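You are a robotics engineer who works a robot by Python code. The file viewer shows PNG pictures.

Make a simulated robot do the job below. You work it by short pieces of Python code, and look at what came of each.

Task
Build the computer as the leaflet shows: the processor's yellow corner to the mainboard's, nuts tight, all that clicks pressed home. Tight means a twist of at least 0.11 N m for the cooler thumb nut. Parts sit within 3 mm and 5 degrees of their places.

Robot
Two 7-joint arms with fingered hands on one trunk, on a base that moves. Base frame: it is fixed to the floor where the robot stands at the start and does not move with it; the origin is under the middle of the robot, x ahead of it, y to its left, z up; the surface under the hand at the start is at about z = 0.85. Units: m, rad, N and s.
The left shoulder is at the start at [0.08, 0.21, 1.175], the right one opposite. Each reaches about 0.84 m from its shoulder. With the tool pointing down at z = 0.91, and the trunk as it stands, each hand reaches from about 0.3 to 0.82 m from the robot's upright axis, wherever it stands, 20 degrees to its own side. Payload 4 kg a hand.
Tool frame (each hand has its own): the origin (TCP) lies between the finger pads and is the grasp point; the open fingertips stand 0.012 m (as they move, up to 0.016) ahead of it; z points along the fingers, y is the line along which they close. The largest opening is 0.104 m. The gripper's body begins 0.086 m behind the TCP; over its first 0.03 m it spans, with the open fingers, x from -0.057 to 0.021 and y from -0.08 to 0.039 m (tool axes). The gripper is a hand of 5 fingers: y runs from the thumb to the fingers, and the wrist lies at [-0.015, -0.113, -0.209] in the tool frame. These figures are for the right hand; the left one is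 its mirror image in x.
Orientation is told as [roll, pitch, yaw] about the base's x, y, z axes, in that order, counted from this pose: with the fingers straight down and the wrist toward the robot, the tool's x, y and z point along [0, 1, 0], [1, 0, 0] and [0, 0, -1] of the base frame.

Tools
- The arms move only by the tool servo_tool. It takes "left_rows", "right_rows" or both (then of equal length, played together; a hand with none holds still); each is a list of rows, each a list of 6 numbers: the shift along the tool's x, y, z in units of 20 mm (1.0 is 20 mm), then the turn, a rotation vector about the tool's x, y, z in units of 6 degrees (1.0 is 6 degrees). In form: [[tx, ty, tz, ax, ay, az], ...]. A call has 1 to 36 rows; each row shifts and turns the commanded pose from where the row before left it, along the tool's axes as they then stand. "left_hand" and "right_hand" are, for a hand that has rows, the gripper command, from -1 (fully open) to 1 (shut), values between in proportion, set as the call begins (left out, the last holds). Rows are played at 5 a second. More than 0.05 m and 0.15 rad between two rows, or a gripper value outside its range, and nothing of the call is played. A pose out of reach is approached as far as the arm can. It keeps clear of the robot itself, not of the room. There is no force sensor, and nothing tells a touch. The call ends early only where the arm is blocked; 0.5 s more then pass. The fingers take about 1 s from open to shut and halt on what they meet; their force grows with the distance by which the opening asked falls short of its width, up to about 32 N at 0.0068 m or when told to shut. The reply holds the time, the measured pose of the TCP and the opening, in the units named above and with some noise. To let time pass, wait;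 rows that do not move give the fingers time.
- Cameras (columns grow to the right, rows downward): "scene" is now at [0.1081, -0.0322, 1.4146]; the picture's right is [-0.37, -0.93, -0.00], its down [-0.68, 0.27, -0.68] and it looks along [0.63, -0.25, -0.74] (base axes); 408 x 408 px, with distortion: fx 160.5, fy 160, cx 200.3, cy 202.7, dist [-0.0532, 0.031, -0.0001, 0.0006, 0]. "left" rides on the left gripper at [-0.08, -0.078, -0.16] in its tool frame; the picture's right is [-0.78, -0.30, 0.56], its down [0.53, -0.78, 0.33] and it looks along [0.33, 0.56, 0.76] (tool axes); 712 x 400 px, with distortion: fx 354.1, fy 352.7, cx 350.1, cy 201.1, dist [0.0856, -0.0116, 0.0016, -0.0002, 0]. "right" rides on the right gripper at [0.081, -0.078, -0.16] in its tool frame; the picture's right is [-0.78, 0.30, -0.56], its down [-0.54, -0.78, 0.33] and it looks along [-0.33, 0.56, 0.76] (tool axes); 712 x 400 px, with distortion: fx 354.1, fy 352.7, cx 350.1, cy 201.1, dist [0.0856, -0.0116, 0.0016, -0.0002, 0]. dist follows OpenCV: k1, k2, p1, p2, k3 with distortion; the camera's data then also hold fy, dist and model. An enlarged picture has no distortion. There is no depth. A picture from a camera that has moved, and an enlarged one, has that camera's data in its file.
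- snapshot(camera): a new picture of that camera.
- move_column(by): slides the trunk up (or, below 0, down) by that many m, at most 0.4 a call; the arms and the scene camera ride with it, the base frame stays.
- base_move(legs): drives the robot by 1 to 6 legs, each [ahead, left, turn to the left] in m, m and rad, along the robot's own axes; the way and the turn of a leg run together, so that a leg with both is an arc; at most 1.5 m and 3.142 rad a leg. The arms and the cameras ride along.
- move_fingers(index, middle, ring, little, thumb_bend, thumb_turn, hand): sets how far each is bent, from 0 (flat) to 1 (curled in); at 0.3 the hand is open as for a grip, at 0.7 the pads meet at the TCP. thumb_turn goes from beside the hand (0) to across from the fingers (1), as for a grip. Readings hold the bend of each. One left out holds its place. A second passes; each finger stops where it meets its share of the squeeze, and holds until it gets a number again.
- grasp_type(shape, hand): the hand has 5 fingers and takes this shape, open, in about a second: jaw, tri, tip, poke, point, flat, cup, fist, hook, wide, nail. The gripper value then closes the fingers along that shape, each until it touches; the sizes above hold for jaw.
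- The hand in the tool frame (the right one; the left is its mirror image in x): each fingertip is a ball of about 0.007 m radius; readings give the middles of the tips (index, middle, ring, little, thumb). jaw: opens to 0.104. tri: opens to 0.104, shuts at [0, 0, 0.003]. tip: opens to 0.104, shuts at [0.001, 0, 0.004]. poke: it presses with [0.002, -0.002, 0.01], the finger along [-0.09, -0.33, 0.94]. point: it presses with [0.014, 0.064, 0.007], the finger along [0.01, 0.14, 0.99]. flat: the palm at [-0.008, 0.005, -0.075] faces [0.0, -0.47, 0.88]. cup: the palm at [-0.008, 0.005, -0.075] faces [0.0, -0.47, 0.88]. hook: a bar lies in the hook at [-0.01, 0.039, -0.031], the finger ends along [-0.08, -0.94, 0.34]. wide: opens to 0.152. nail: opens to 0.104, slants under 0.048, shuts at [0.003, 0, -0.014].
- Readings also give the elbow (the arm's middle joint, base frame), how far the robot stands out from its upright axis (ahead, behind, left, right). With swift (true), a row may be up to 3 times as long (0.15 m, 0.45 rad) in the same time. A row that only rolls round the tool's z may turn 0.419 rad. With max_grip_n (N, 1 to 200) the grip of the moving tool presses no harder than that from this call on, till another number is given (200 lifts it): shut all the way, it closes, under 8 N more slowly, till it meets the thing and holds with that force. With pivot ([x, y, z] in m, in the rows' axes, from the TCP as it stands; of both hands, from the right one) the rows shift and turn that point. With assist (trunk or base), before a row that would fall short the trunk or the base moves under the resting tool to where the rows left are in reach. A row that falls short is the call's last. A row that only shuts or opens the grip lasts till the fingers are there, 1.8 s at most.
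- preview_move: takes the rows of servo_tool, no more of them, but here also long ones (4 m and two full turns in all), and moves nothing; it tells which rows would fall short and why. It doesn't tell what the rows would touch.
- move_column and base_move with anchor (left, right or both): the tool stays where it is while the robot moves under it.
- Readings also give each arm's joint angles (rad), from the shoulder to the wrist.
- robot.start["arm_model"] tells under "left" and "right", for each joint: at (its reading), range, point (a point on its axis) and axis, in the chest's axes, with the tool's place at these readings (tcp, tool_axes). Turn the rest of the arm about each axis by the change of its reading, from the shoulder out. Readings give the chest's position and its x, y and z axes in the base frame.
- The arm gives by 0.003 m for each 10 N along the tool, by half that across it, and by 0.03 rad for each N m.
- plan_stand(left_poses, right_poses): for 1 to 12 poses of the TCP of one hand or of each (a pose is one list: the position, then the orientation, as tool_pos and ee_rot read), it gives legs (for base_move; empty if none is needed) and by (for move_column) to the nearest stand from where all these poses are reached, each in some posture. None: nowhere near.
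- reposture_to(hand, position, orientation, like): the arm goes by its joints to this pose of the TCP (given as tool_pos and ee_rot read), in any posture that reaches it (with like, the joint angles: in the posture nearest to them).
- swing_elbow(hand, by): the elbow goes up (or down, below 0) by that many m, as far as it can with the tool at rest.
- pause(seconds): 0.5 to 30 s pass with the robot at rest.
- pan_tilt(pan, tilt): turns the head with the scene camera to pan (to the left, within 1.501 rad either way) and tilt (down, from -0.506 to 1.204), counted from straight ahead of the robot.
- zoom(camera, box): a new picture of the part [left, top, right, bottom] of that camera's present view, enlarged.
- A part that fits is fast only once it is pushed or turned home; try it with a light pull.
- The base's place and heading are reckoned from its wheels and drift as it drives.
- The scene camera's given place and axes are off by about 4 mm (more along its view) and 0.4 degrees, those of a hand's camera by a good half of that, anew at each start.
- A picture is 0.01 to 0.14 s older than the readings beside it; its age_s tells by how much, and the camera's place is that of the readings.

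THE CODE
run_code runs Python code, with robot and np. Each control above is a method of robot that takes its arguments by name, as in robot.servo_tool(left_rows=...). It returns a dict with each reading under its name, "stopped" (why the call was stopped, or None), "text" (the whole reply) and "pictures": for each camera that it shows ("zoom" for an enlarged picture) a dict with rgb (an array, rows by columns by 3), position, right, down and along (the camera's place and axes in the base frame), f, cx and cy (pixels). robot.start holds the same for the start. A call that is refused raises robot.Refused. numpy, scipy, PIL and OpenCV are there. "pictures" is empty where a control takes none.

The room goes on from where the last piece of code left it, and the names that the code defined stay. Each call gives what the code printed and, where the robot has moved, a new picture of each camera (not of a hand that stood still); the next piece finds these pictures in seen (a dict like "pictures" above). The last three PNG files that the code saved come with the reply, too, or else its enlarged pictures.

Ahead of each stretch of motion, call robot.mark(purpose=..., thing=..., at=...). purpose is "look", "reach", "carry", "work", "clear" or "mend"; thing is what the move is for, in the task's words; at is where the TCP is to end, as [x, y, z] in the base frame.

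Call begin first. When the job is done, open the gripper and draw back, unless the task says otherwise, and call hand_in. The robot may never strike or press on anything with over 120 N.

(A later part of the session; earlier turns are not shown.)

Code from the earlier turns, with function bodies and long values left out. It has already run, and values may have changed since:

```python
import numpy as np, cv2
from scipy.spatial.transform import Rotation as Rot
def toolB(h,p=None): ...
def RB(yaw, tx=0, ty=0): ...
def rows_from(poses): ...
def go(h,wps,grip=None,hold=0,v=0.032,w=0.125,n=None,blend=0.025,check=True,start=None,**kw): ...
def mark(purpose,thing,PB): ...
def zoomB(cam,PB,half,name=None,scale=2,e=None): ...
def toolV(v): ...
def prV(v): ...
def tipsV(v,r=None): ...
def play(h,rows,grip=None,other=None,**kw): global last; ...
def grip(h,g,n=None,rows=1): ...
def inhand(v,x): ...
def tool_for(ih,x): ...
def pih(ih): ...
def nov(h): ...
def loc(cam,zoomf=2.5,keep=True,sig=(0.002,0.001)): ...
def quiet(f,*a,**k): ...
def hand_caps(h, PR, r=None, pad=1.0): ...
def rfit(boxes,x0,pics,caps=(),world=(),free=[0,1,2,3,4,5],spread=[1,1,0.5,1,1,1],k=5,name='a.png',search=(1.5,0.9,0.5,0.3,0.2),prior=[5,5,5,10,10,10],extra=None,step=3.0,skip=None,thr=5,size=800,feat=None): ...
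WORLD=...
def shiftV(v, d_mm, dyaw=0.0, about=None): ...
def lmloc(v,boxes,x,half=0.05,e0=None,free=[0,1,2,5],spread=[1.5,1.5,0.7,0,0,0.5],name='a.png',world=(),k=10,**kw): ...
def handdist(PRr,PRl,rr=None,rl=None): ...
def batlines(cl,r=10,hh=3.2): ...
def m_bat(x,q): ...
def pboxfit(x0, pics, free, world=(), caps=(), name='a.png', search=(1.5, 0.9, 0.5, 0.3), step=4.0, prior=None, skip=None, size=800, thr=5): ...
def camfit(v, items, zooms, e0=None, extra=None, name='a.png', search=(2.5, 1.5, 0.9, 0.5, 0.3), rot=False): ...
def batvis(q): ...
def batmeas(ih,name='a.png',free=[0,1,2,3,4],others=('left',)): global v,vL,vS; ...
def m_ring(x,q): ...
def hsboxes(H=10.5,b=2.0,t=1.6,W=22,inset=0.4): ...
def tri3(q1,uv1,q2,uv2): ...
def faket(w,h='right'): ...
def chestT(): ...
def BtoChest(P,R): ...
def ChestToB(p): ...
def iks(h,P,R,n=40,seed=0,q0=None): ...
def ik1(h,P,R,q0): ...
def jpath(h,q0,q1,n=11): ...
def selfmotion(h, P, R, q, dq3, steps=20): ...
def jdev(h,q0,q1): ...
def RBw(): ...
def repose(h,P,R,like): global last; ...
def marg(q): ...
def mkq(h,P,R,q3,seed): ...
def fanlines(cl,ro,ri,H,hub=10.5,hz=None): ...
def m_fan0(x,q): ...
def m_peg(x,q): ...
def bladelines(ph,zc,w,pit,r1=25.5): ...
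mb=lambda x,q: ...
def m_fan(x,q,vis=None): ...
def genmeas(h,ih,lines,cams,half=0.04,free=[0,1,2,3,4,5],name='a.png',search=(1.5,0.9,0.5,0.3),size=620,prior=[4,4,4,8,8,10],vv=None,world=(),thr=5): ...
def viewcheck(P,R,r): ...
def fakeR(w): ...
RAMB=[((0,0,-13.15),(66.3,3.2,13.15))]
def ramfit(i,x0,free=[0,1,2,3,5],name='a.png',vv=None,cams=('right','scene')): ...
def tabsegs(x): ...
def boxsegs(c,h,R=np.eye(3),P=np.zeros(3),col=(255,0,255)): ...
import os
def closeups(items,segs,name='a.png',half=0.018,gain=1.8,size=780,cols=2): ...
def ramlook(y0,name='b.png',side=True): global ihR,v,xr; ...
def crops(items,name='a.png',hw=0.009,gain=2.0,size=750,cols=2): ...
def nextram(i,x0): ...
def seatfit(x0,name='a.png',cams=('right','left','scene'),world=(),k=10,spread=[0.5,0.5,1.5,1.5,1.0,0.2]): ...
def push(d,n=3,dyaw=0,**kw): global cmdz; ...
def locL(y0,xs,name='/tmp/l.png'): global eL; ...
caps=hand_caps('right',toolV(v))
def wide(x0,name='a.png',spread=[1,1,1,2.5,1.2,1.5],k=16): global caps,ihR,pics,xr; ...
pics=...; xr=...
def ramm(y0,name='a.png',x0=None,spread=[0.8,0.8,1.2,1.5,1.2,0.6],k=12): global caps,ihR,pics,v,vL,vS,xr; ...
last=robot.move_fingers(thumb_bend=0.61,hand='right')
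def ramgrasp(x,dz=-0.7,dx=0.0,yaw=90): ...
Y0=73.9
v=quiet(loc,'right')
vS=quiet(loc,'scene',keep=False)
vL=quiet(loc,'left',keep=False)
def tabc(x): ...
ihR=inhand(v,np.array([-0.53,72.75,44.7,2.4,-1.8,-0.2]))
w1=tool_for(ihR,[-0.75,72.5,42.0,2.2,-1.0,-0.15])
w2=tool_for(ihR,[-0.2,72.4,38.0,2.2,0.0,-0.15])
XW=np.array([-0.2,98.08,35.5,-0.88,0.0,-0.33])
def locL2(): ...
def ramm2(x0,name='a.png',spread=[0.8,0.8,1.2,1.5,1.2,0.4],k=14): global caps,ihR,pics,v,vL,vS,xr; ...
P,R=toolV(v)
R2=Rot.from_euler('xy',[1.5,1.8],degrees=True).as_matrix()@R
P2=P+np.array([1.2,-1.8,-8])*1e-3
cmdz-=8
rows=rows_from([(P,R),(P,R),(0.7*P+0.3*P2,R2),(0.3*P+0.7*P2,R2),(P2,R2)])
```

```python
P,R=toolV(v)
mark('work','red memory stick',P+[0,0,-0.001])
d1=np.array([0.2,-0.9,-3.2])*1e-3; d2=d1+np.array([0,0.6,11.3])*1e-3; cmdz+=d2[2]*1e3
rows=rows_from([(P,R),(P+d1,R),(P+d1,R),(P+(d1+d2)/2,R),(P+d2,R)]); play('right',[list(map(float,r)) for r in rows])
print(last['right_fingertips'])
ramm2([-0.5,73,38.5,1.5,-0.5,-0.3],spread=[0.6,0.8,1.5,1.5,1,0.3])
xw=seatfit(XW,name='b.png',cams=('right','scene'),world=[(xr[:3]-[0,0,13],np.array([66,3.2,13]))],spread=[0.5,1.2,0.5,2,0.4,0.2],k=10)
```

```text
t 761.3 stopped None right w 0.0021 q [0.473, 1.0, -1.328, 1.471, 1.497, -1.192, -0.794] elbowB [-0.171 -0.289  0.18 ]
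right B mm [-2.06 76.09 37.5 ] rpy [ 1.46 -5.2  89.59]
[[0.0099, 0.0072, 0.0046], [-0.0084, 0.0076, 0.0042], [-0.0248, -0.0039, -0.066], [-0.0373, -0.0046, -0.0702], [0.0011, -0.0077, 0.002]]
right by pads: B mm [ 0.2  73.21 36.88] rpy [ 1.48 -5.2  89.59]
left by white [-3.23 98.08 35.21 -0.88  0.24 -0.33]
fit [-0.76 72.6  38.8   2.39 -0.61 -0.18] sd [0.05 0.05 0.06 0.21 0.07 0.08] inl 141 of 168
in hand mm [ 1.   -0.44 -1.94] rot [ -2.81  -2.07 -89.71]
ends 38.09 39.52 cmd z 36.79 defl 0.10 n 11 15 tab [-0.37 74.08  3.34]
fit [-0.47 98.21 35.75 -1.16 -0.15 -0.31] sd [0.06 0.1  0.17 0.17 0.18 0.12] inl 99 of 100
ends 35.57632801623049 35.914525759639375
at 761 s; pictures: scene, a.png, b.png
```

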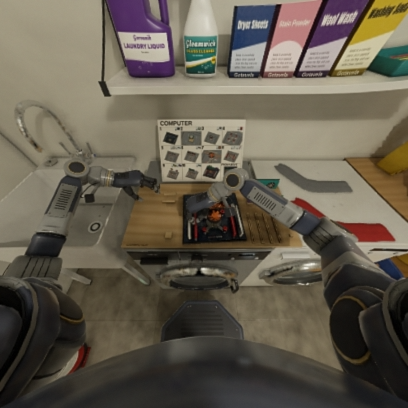

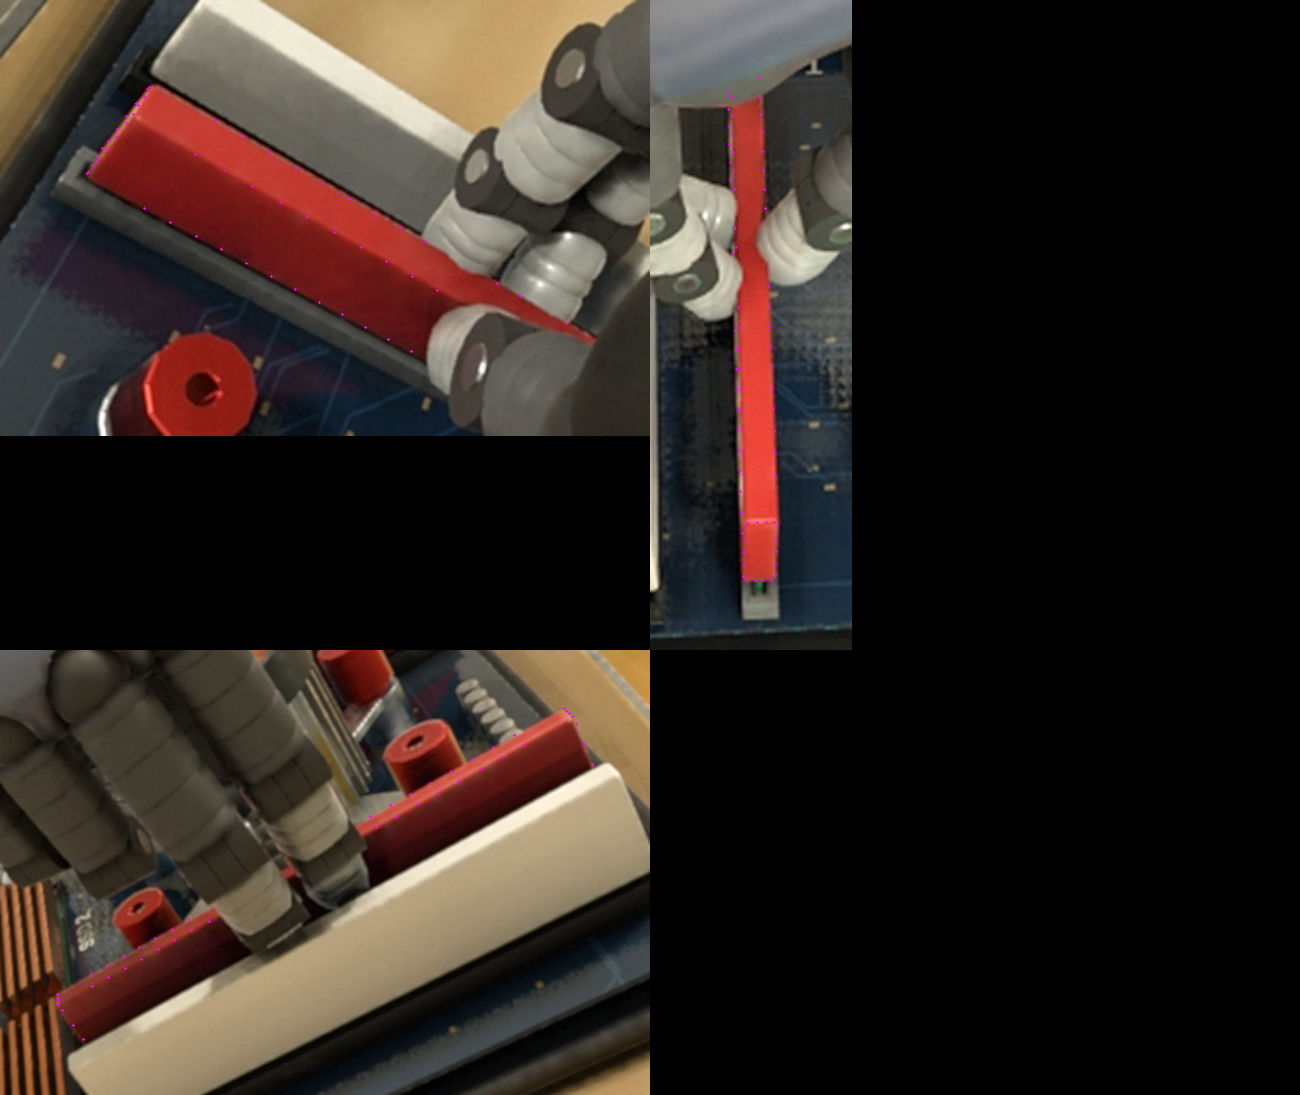

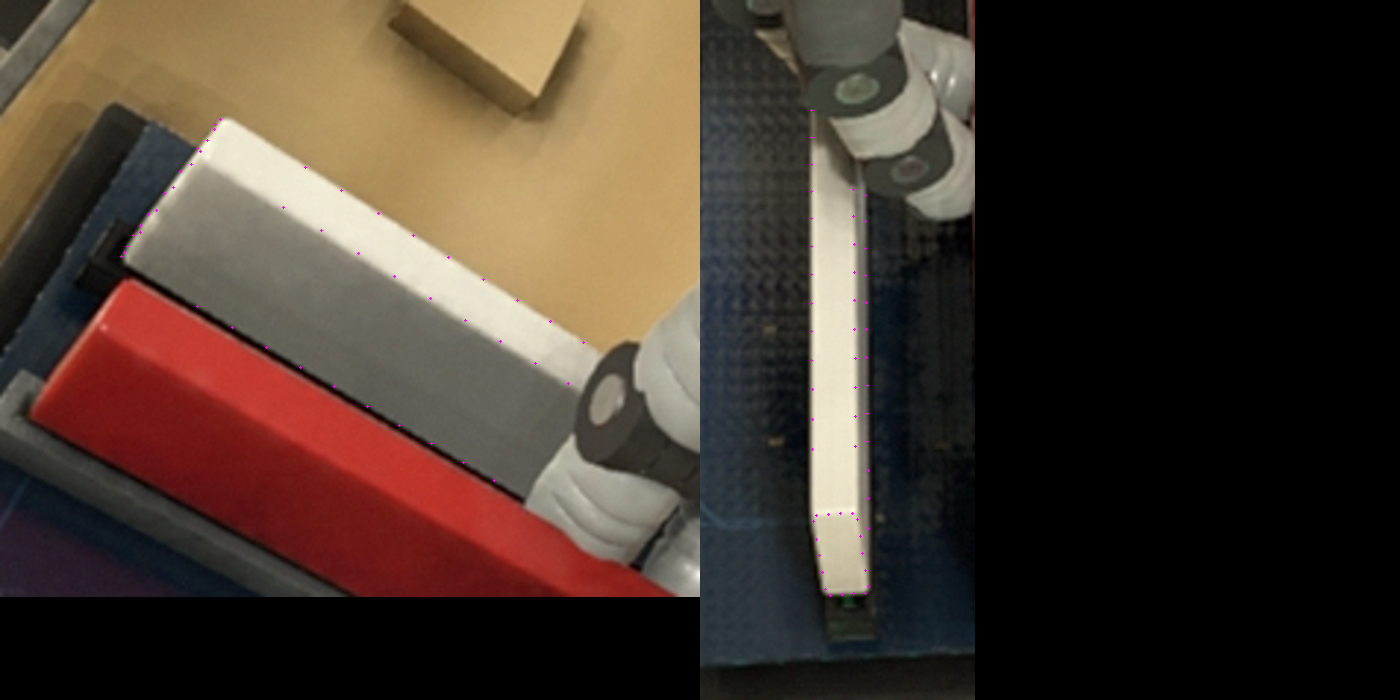

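```python
P,R=toolV(v)
mark('work','red memory stick',P+[0,0,0.013])
last=robot.move_fingers(thumb_bend=0.635,hand='right'); print(last['right_fingertips'])
R2=RB(90,0,0); P2=np.array([0.0,72.6,51.5])*1e-3
go('right',[(P+[0,0.0005,0.008],R),(P2,R2)],start=(P,R),n=3,blend=0.003)
grip('right',1,32,rows=1)
cmdz=51.5
ramm2([-0.7,71.5,38.8,4,-0.5,-0.3],spread=[0.6,1.2,0.7,2,0.6,0.3]); print(np.round(tipsV(v),1))
```

```text
[[0.0099, 0.0072, 0.0046], [-0.0086, 0.0059, 0.0026], [-0.0248, -0.0039, -0.066], [-0.0352, -0.0047, -0.0709], [0.0, -0.0196, 0.0006]]
t 763.4 stopped None right w 0.0205 q [0.431, 1.086, -1.349, 1.501, 1.457, -1.22, -0.686] elbowB [-0.153 -0.287  0.205]
right B mm [-2.29 74.82 51.03] rpy [ 0.09  0.24 89.73]
t 764.1 stopped None right w 0.0002 q [0.435, 1.086, -1.347, 1.503, 1.457, -1.222, -0.688] elbowB [-0.155 -0.287  0.206]
right B mm [-1.76 72.89 51.07] rpy [-0.01  0.23 89.71]
   tips [0.0091, 0.0038, 0.0043] [-0.008, 0.0043, 0.0041] [-0.0001, -0.0134, 0.0028]
right by pads: B mm [ 0.98 70.35 50.96] rpy [-0.01  0.13 89.62]
left by white [-3.18 98.08 33.97 -0.88  0.09 -0.33]
fit [-0.58 68.99 39.64  6.53 -0.04 -1.2 ] sd [0.06 0.06 0.05 0.23 0.07 0.07] inl 97 of 176
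in hand mm [ 1.55 -1.34 11.32] rot [  6.66  -0.02 -90.82]
ends 39.60 39.68 cmd z 51.50 defl -0.54 n 13 16 tab [-0.48 73.02  4.37]
[[ -8.1  74.2  46.7]
 [  9.   74.6  46.9]
 [ 25.8  62.4 107. ]
 [ 37.1  62.1 112.7]
 [  1.   56.9  48.2]]
at 764 s; pictures: scene, right, a.png
```

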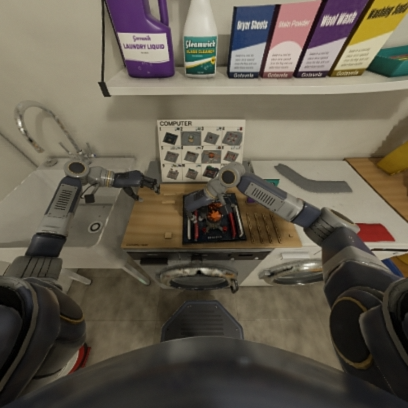

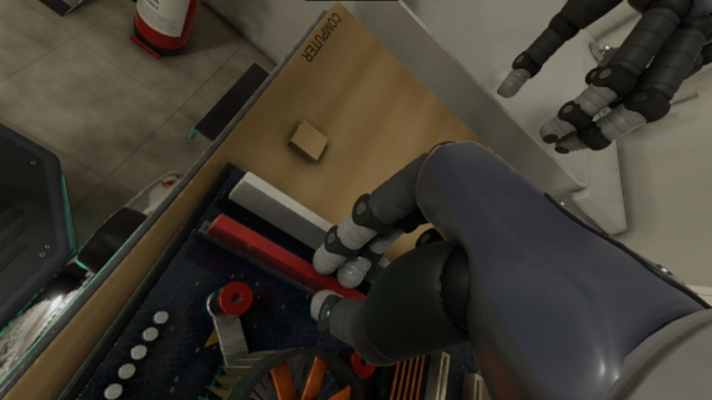

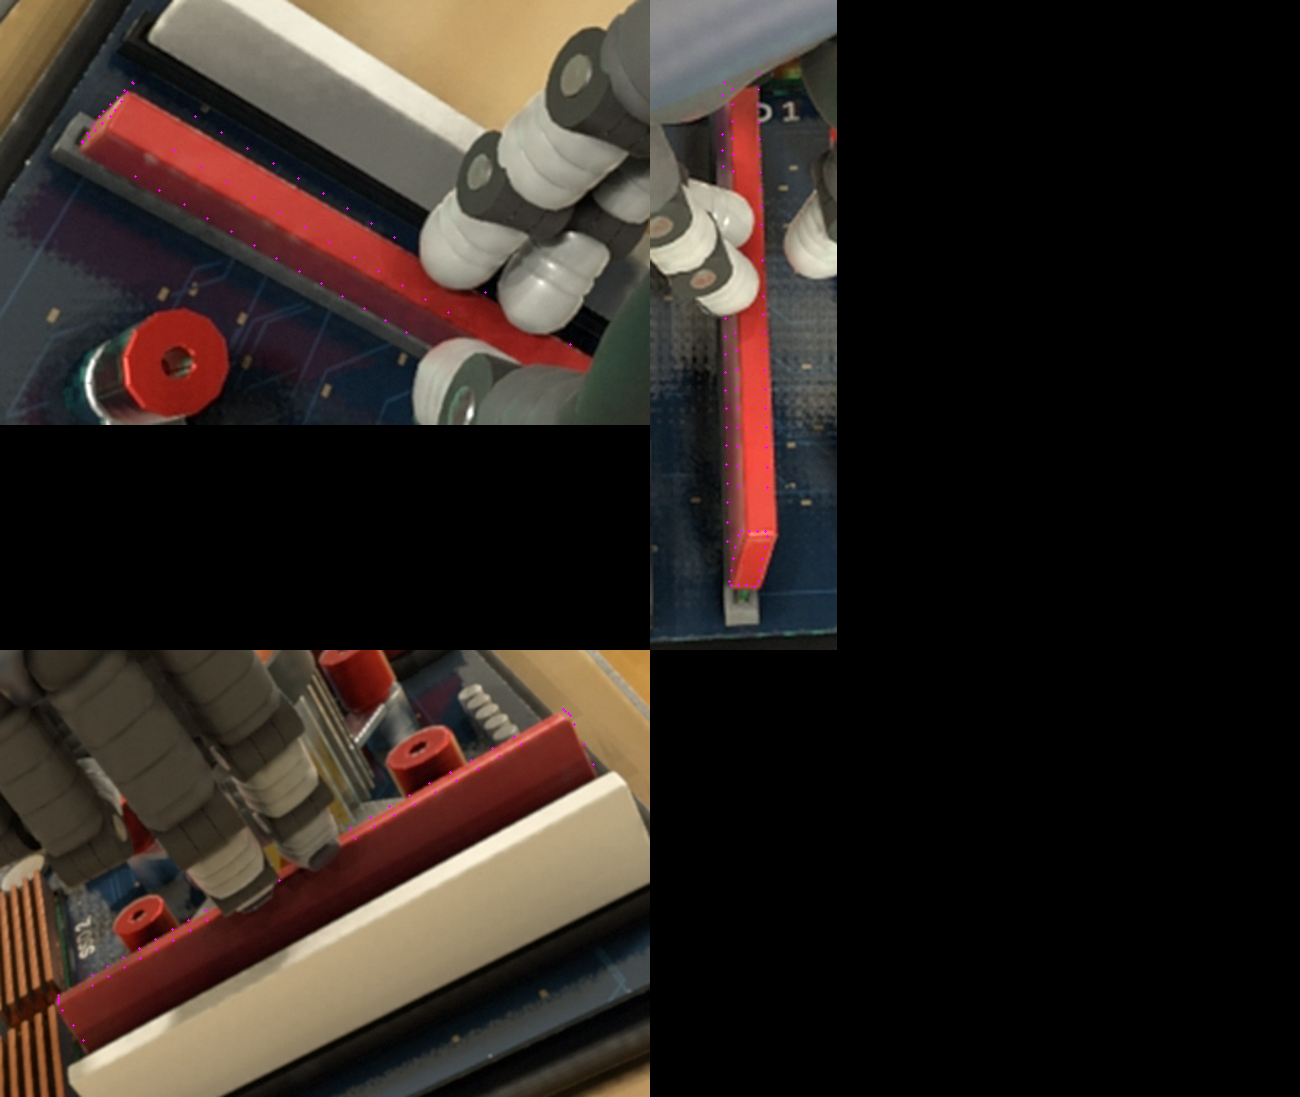

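```python
last=robot.pause(seconds=0.5); print(last['right_fingertips'],last['right_bend'],last['right_gripper_width'])
ramm2([-0.7,67.8,38.6,9.5,-0.5,-0.3],spread=[0.6,1.2,0.7,2,0.6,0.3],k=20); print(np.round(tipsV(v),1))
```

```text
[[0.0091, 0.0031, 0.0048], [-0.0087, 0.0039, 0.0036], [-0.0249, -0.0079, -0.056], [-0.0362, -0.0081, -0.0617], [-0.0001, -0.0058, 0.0028]] [0.71, 0.71, 0.95, 0.96, 0.7, 1.0] 0.0001
right by pads: B mm [ 0.69 70.9  50.61] rpy [ 0.02  0.15 89.65]
left by white [-1.98 98.08 34.34 -0.88  0.06 -0.33]
fit [-0.78 68.38 39.19  9.16 -0.73 -0.09] sd [0.05 0.06 0.06 0.21 0.07 0.06] inl 148 of 168
in hand mm [ 1.45 -2.51 11.42] rot [  9.32  -0.75 -89.74]
ends 38.35 40.04 cmd z 51.50 defl -0.89 n 16 13 tab [-0.33 74.03  4.15]
[[ -8.4  74.   45.8]
 [  9.4  74.7  47. ]
 [ 25.6  63.  106.6]
 [ 36.9  62.7 112.3]
 [  0.8  65.1  47.8]]
at 765 s; pictures: scene, a.png
```

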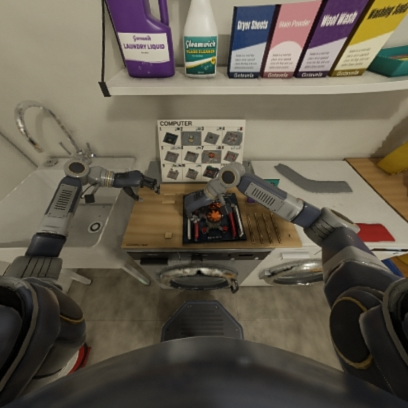

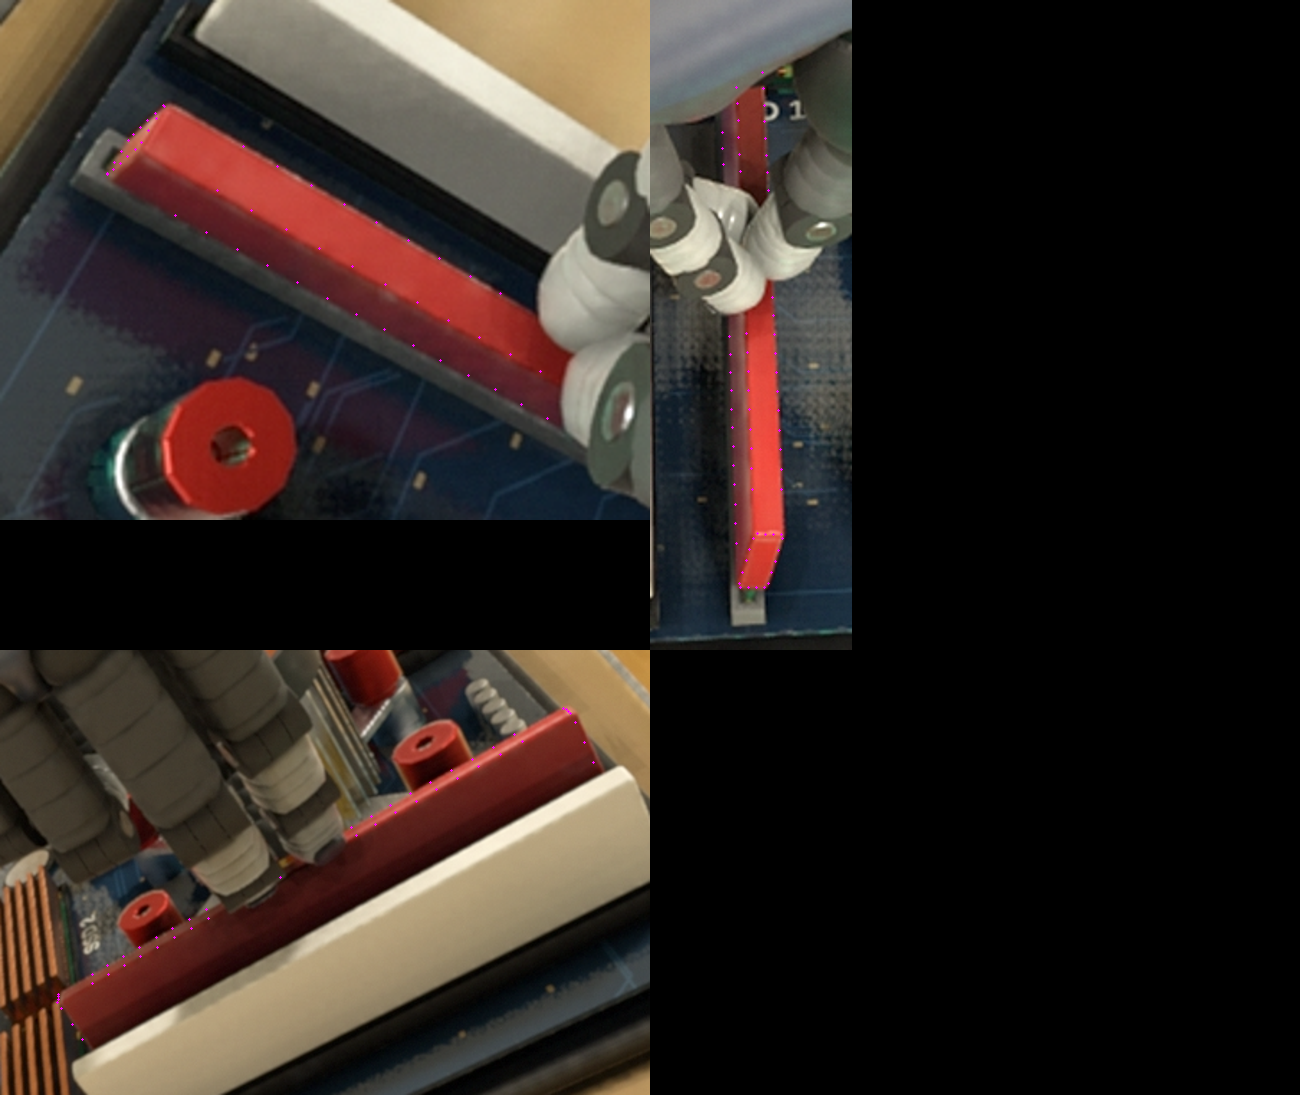

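```python
P,R=toolV(v); cmdz=P[2]*1e3
mark('work','red memory stick',P+[0,0.005,-0.002])
ds=[(0,-0.3,-3.2),(0,2.2,-3.6),(0,4.8,-4.0)]
rows=rows_from([(P,R)]+[(P+np.array(d)*1e-3,R) for d in ds]); cmdz-=4
play('right',[list(map(float,r)) for r in rows])
ramm2([-0.7,72.7,39,2,-0.5,-0.3],spread=[0.6,1.5,0.7,2.5,0.6,0.3],k=24); print(np.round(tipsV(v),1))
```

```text
t 765.8 stopped None right w 0.0001 q [0.419, 1.082, -1.347, 1.492, 1.449, -1.215, -0.684] elbowB [-0.153 -0.282  0.205]
right B mm [-0.12 77.78 49.15] rpy [-0.12  0.22 89.6 ]
right by pads: B mm [ 1.66 75.05 48.92] rpy [-0.11  0.18 89.57]
left by white [-1.08 98.08 35.12 -0.88  0.13 -0.33]
fit [-0.79 70.84 39.6   4.78 -0.72  0.04] sd [0.05 0.07 0.06 0.19 0.07 0.08] inl 139 of 172
in hand mm [ 2.44 -4.2   9.33] rot [  4.97  -0.61 -89.54]
ends 38.76 40.43 cmd z 46.61 defl 2.31 n 16 15 tab [-0.35 73.8   4.22]
[[ -6.9  76.9  45. ]
 [  9.   75.   46.7]
 [ 26.3  68.8 110.1]
 [ 37.9  68.6 116. ]
 [  0.4  69.9  47.2]]
at 766 s; pictures: scene, right, a.png
```

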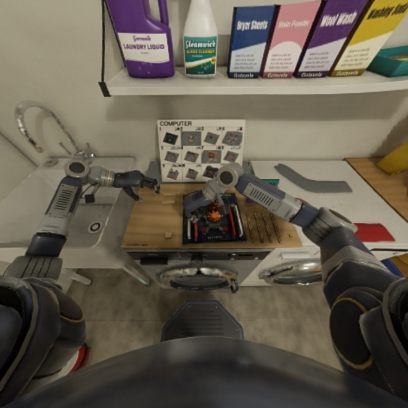

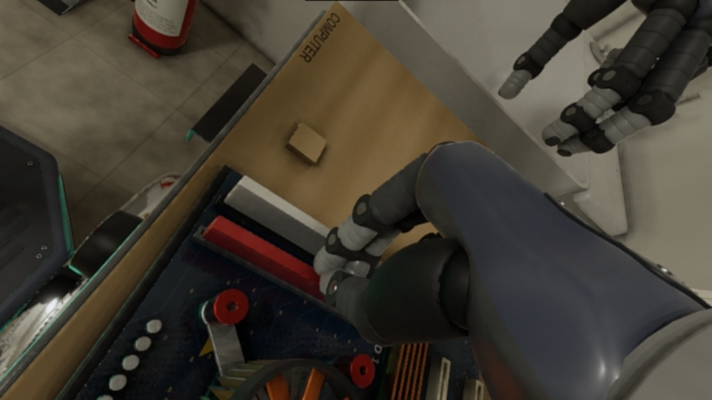

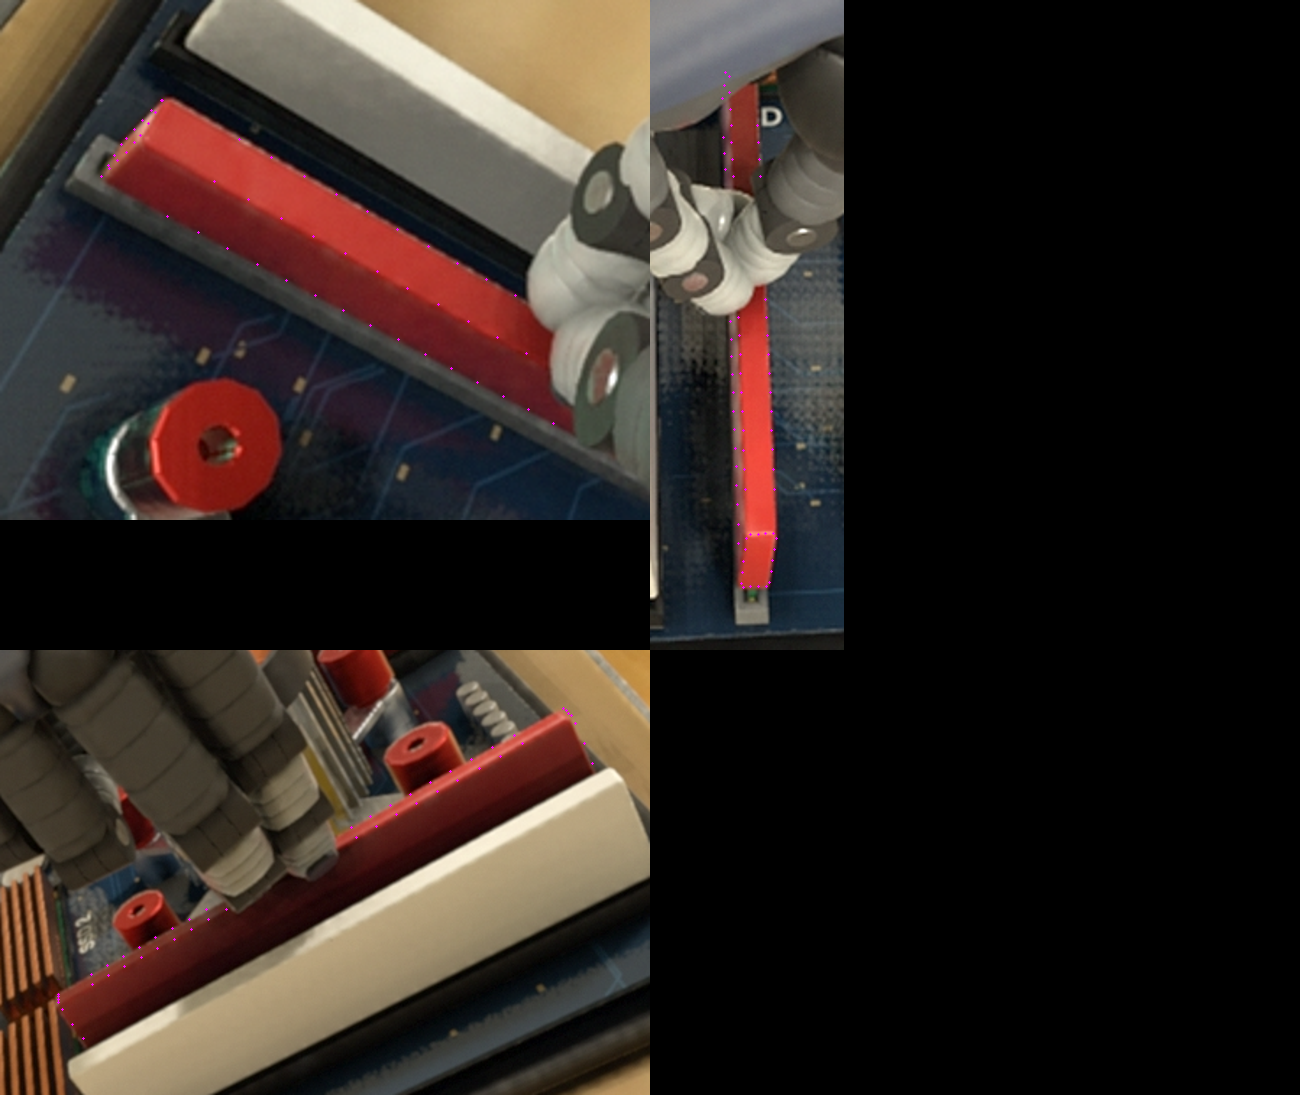

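```python
P,R=toolV(v)
mark('work','red memory stick',P+[0,0.003,-0.001])
ds=[(0,0,-2.5),(-0.3,1.6,-3.2),(-0.6,3.2,-3.6)]
rows=rows_from([(P,R)]+[(P+np.array(d)*1e-3,R) for d in ds]); cmdz-=3.6
play('right',[list(map(float,r)) for r in rows])
ramm2([-0.7,73.2,39.3,1,-0.5,-0.2],spread=[0.6,1.5,0.7,2.5,0.6,0.3],k=24); print(np.round(tipsV(v),1))
```

```text
t 766.9 stopped None right w 0.0001 q [0.408, 1.08, -1.347, 1.491, 1.442, -1.208, -0.677] elbowB [-0.152 -0.277  0.201]
right B mm [-1.85 81.99 48.27] rpy [-0.29  0.09 89.72]
right by pads: B mm [ 1.25 78.78 48.73] rpy [-0.29  0.04 89.58]
left by white [ 0.24 98.08 35.2  -0.88  0.17 -0.33]
fit [-0.82 75.72 39.29 -5.23 -0.56  0.01] sd [0.05 0.07 0.06 0.18 0.07 0.07] inl 135 of 170
in hand mm [ 2.09 -3.07  9.42] rot [ -5.18  -0.28 -89.57]
ends 38.64 39.95 cmd z 43.01 defl 5.72 n 17 15 tab [-0.47 72.49  3.94]
[[ -9.2  80.6  44.8]
 [ 11.8  77.9  45.8]
 [ 25.7  72.5 111. ]
 [ 36.8  72.2 117.1]
 [  0.7  76.   47.9]]
at 767 s; pictures: scene, right, a.png
```

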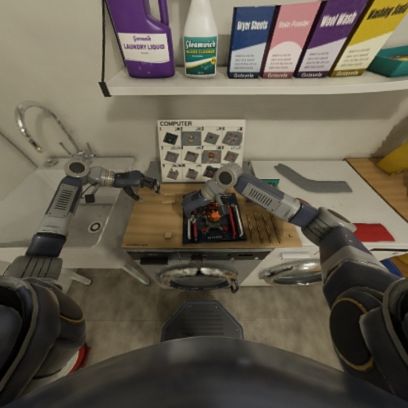

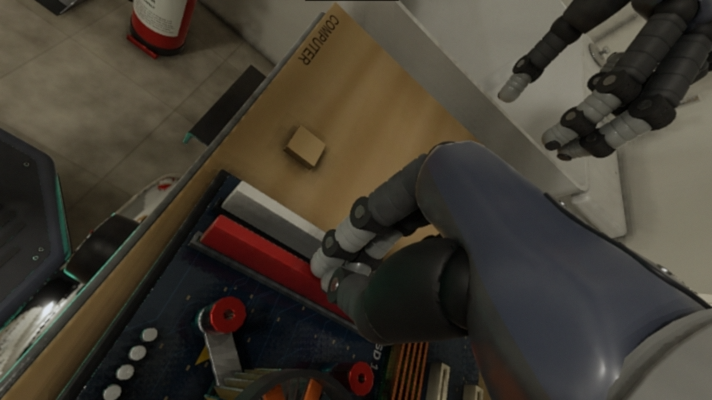

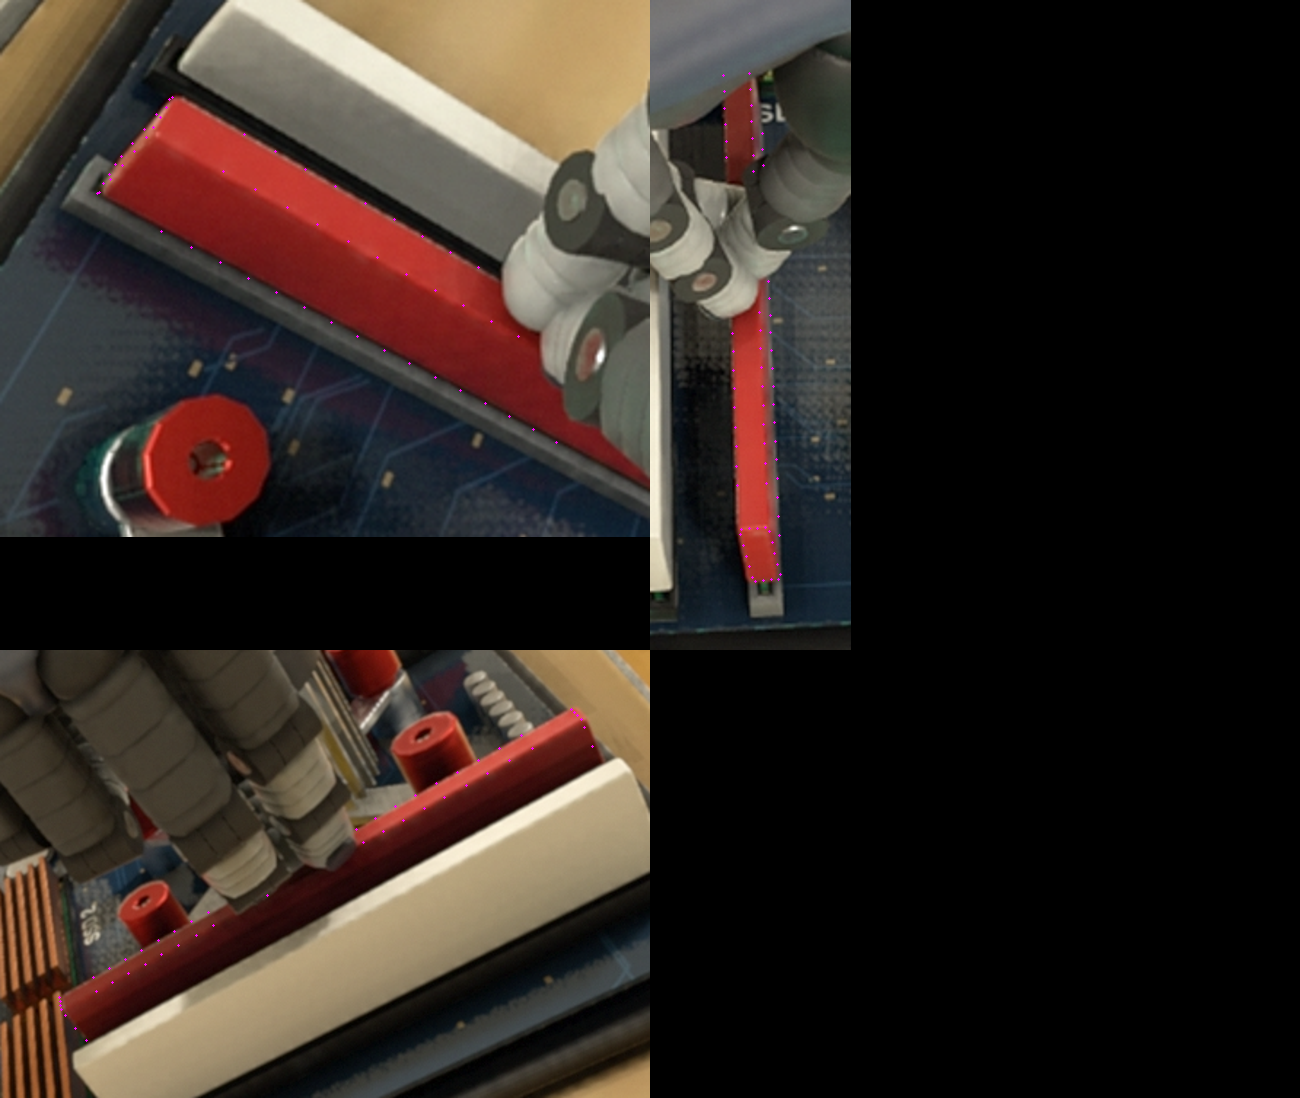

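```python
import inspect
ramm2(xr)
for k_,b in WORLD.items(): print(k_, [np.round(x,1) if hasattr(x,'shape') else x for x in b])
print(np.round(tipsV(v),1))
```

```text
right by pads: B mm [ 1.25 78.78 48.73] rpy [-0.29  0.04 89.58]
left by white [ 0.27 98.08 35.2  -0.88  0.16 -0.33]
fit [-0.89 75.72 39.29 -5.23 -0.53 -0.01] sd [0.05 0.06 0.06 0.17 0.07 0.07] inl 131 of 170
in hand mm [ 2.16 -3.08  9.43] rot [ -5.18  -0.25 -89.59]
ends 38.68 39.91 cmd z 43.01 defl 5.72 n 17 15 tab [-0.56 72.48  3.94]
board [array([33.,  0., -8.]), array([138., 122.,   8.]), 0.0]
gpu [array([ 192.9, -261.5,   20. ]), array([ 7.8, 74.2, 36. ]), -2.83]
plug [array([ 116.2, -197.9,    1.8]), array([25.4,  7.5, 17.8]), np.float64(-92.6)]
plugholder [array([ 117.5, -198. ,  -12. ]), array([30. , 11.5,  4. ]), np.float64(-92.9)]
card [array([ 112.4, -299.2,   15.6]), array([30.1,  0.9, 20.6]), np.float64(-92.9)]
slot1 [array([123.8,  30.2,   5.5]), array([ 3.8, 47.2,  5.5]), 0.0]
slot2 [array([159.8,  59.8,   5.5]), array([ 3.9, 15.5,  5.5]), 0.0]
power [array([155.5, -70. ,   6.5]), array([ 6.5, 25. ,  6.5]), 0.0]
cooler [array([-0.6, -0.4, 34.5]), array([29.4, 29.4, 34.5]), 0, 'cyl']
rs74 [array([ 0. , 74. ,  3.6]), array([69.4,  3.5,  3.6]), 0.0]
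rs98 [array([ 0. , 98. ,  3.6]), array([69.4,  3.5,  3.6]), 0.0]
rs-74 [array([  0. , -74. ,   3.6]), array([69.4,  3.5,  3.6]), 0.0]
rs-98 [array([  0. , -98. ,   3.6]), array([69.4,  3.5,  3.6]), 0.0]
nut11 [array([40. , 40. , 17.2]), array([ 7.5,  7.5, 17.2]), 0.0, 'cyl']
nut1-1 [array([ 40. , -40. ,  17.2]), array([ 7.5,  7.5, 17.2]), 0.0, 'cyl']
nut-11 [array([-40. ,  40. ,  17.2]), array([ 7.5,  7.5, 17.2]), 0.0, 'cyl']
nut-1-1 [array([-40. , -40. ,  17.2]), array([ 7.5,  7.5, 17.2]), 0.0, 'cyl']
ramh1 [array([ -17.1, -156.2,  -12.5]), array([72. ,  6.2,  3.5]), np.float64(-2.9)]
ramh2 [array([ -19. , -191.8,  -12.5]), array([72. ,  6.2,  3.5]), np.float64(-2.9)]
ramh3 [array([ -21. , -227.6,  -12.5]), array([72. ,  6.2,  3.5]), np.float64(-2.9)]
ramh4 [array([ -22.8, -263.3,  -12.5]), array([72. ,  6.2,  3.5]), np.float64(-2.9)]
cardblk [array([ 108.5, -301.5,   12.2]), array([20. ,  4. , 16.2]), np.float64(-92.9)]
cardh [array([ 112. , -298.5,  -10.5]), array([18.5,  7.3,  5.5]), np.float64(-93.1)]
hs2 [array([ 89.7, -30. ,   7.2]), array([11. , 40. ,  7.2]), 0.0]
bat [array([ 92. , -99.8,   1.6]), array([12.5, 12.5,  1.6]), 0, 'cyl']
hs1 [array([89.7, 66. ,  7.2]), array([11. , 40. ,  7.2]), 0.0]
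seat-74 [array([ -0.3, -73.6,  21.5]), array([66.4,  3.3, 14.1]), 0.0]
seat98 [array([-0.4, 97.8, 21.5]), array([66.4,  3.2, 14.3]), 0.0]
seat-98 [array([  -0.3, -101.5,   21.4]), array([66.4,  4.3, 14.3]), 0.0]
[[ -9.2  80.6  44.8]
 [ 11.8  77.9  45.8]
 [ 25.7  72.5 111. ]
 [ 36.8  72.2 117.1]
 [  0.7  76.   47.9]]
at 767 s; pictures: a.png
```

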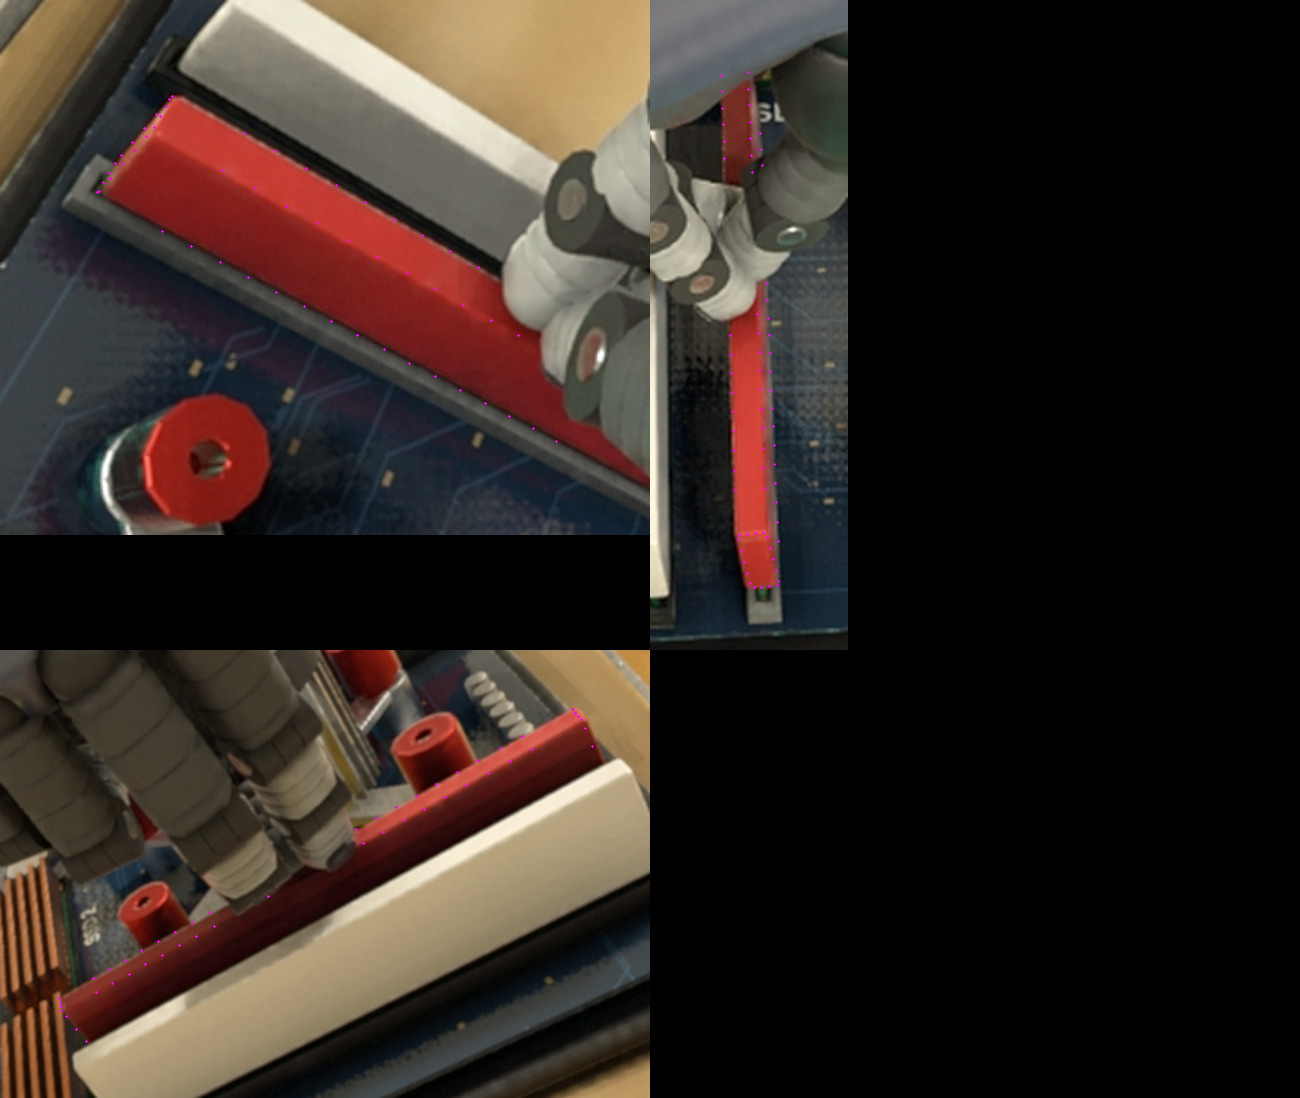

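```python
mark('work','RAM stick',np.array([0.001,0.077,0.044]))
R=toolB('right')[1]
rows=[]
for d in [(0,-1.0,-1.5),(0,-1.0,-2.0),(0,-0.2,-3),(0,0,-3)]:
    rows.append(list(np.array(d,float)@R/20)+[0,0,0]); cmdz+=d[2]
r=play('right',rows,None)
ramm2(xr+[0,-1,-2.5,2,0,0],spread=[0.8,1.2,1.8,2.5,1.2,0.4])
print(np.round(tipsV(v),1))
```

```text
t 768.2 stopped None right w 0.0001 q [0.415, 1.068, -1.349, 1.485, 1.438, -1.199, -0.696] elbowB [-0.157 -0.279  0.2  ]
right B mm [ 0.36 78.99 43.61] rpy [-0.59 -0.15 89.67]
right by pads: B mm [ 1.18 78.24 44.68] rpy [-0.61 -0.27 89.63]
left by white [-2.03 98.08 34.28 -0.88  0.18 -0.33]
fit [-0.21 75.3  36.12 -3.54  0.47 -0.09] sd [0.06 0.06 0.06 0.18 0.08 0.07] inl 139 of 170
in hand mm [ 1.47 -2.99  8.53] rot [ -3.81   1.09 -89.73]
ends 36.67 35.57 cmd z 33.51 defl 11.17 n 16 16 tab [-0.51 73.11  0.69]
[[ -7.7  80.3  40.7]
 [  9.2  76.1  43.6]
 [ 25.5  71.9 104.8]
 [ 36.4  70.8 110.9]
 [  0.2  72.9  43. ]]
at 768 s; pictures: scene, right, a.png
```

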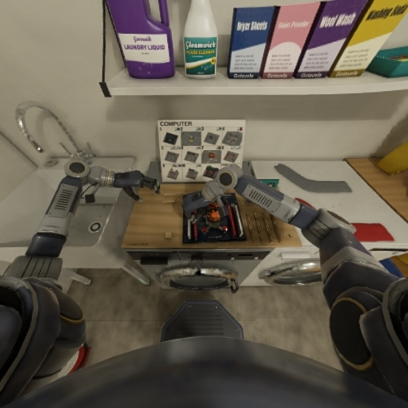

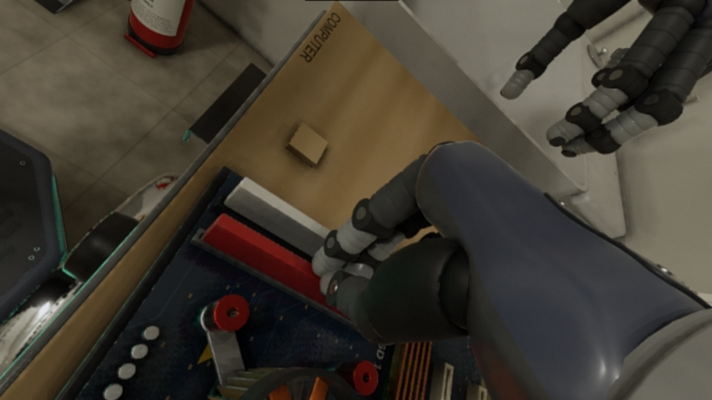

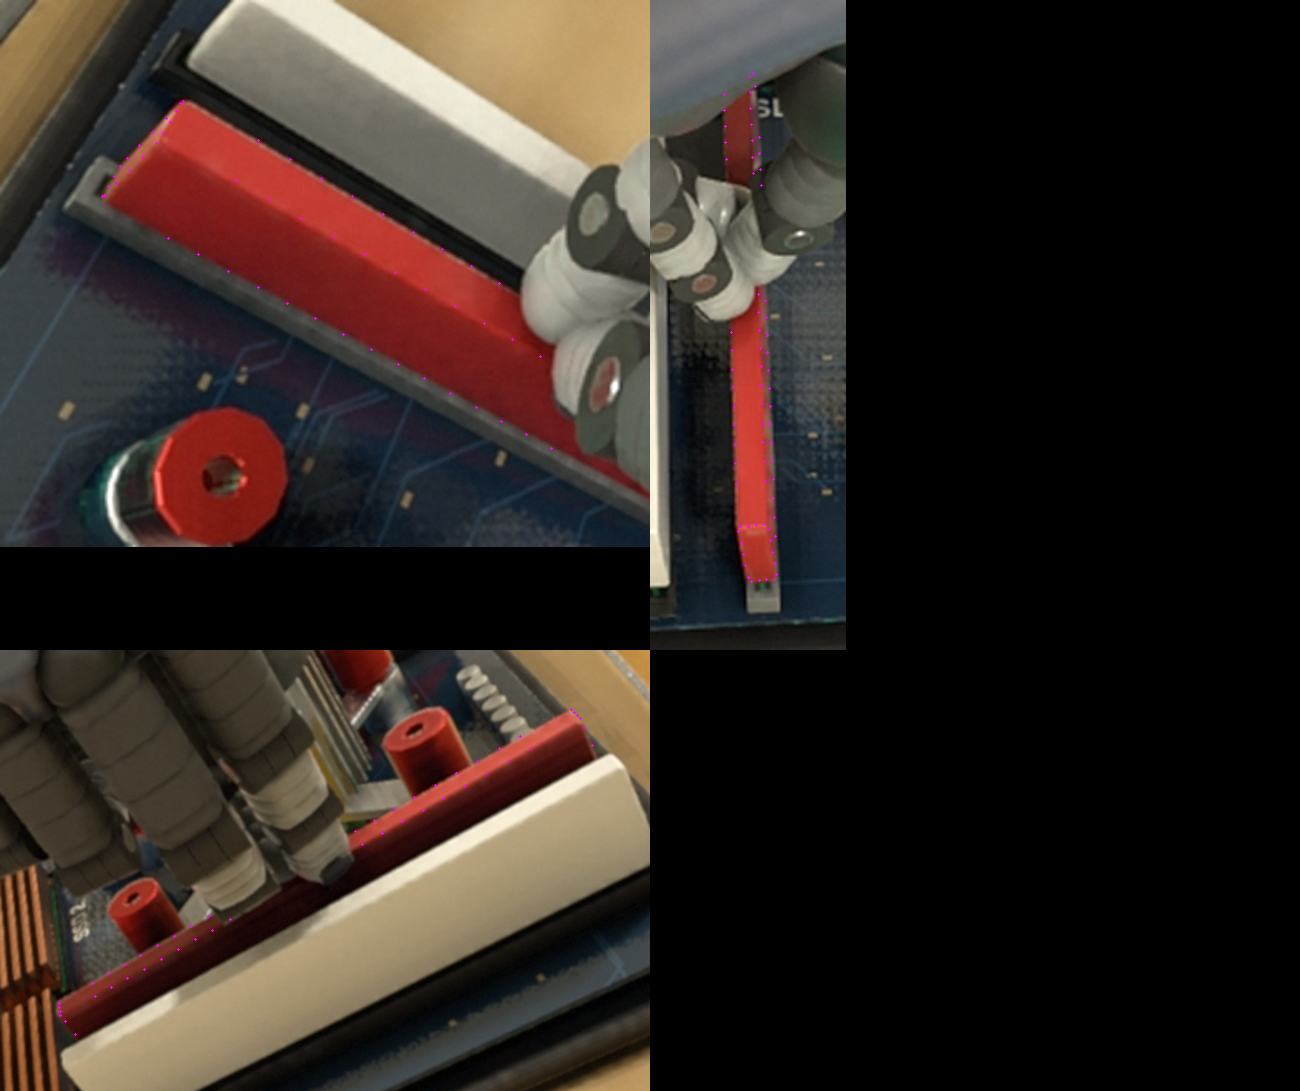

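```python
R=toolB('right')[1]
rows=[]
for d in [(0,-0.8,-1.5),(0,-0.6,-1.5)]:
    rows.append(list(np.array(d,float)@R/20)+[0,0,0]); cmdz+=d[2]
r=play('right',rows,None)
ramm2(xr+[0,-0.7,-0.5,1,0,0],spread=[0.8,1.2,1.2,2.5,1.2,0.4])
print(np.round(tipsV(v),1))
```

```text
t 769.1 stopped None right w 0.0001 q [0.421, 1.065, -1.349, 1.485, 1.438, -1.199, -0.703] elbowB [-0.156 -0.282  0.2  ]
right B mm [-0.66 77.03 44.82] rpy [-0.63 -0.4  89.47]
right by pads: B mm [ 1.24 76.52 44.12] rpy [-0.71 -0.39 89.62]
left by white [-1.97 98.08 35.25 -0.88  0.06 -0.33]
fit [-0.32 74.81 36.24 -2.59  0.07 -0.1 ] sd [0.05 0.06 0.05 0.16 0.07 0.07] inl 129 of 168
in hand mm [ 1.65 -1.78  7.85] rot [ -2.97   0.78 -89.71]
ends 36.32 36.15 cmd z 30.51 defl 13.61 n 16 14 tab [-0.37 73.2   0.77]
[[ -6.5  79.4  39.7]
 [ 10.   73.4  42.8]
 [ 26.2  69.9 106.4]
 [ 36.7  68.4 111.8]
 [  1.5  73.3  42.4]]
at 769 s; pictures: scene, a.png
```

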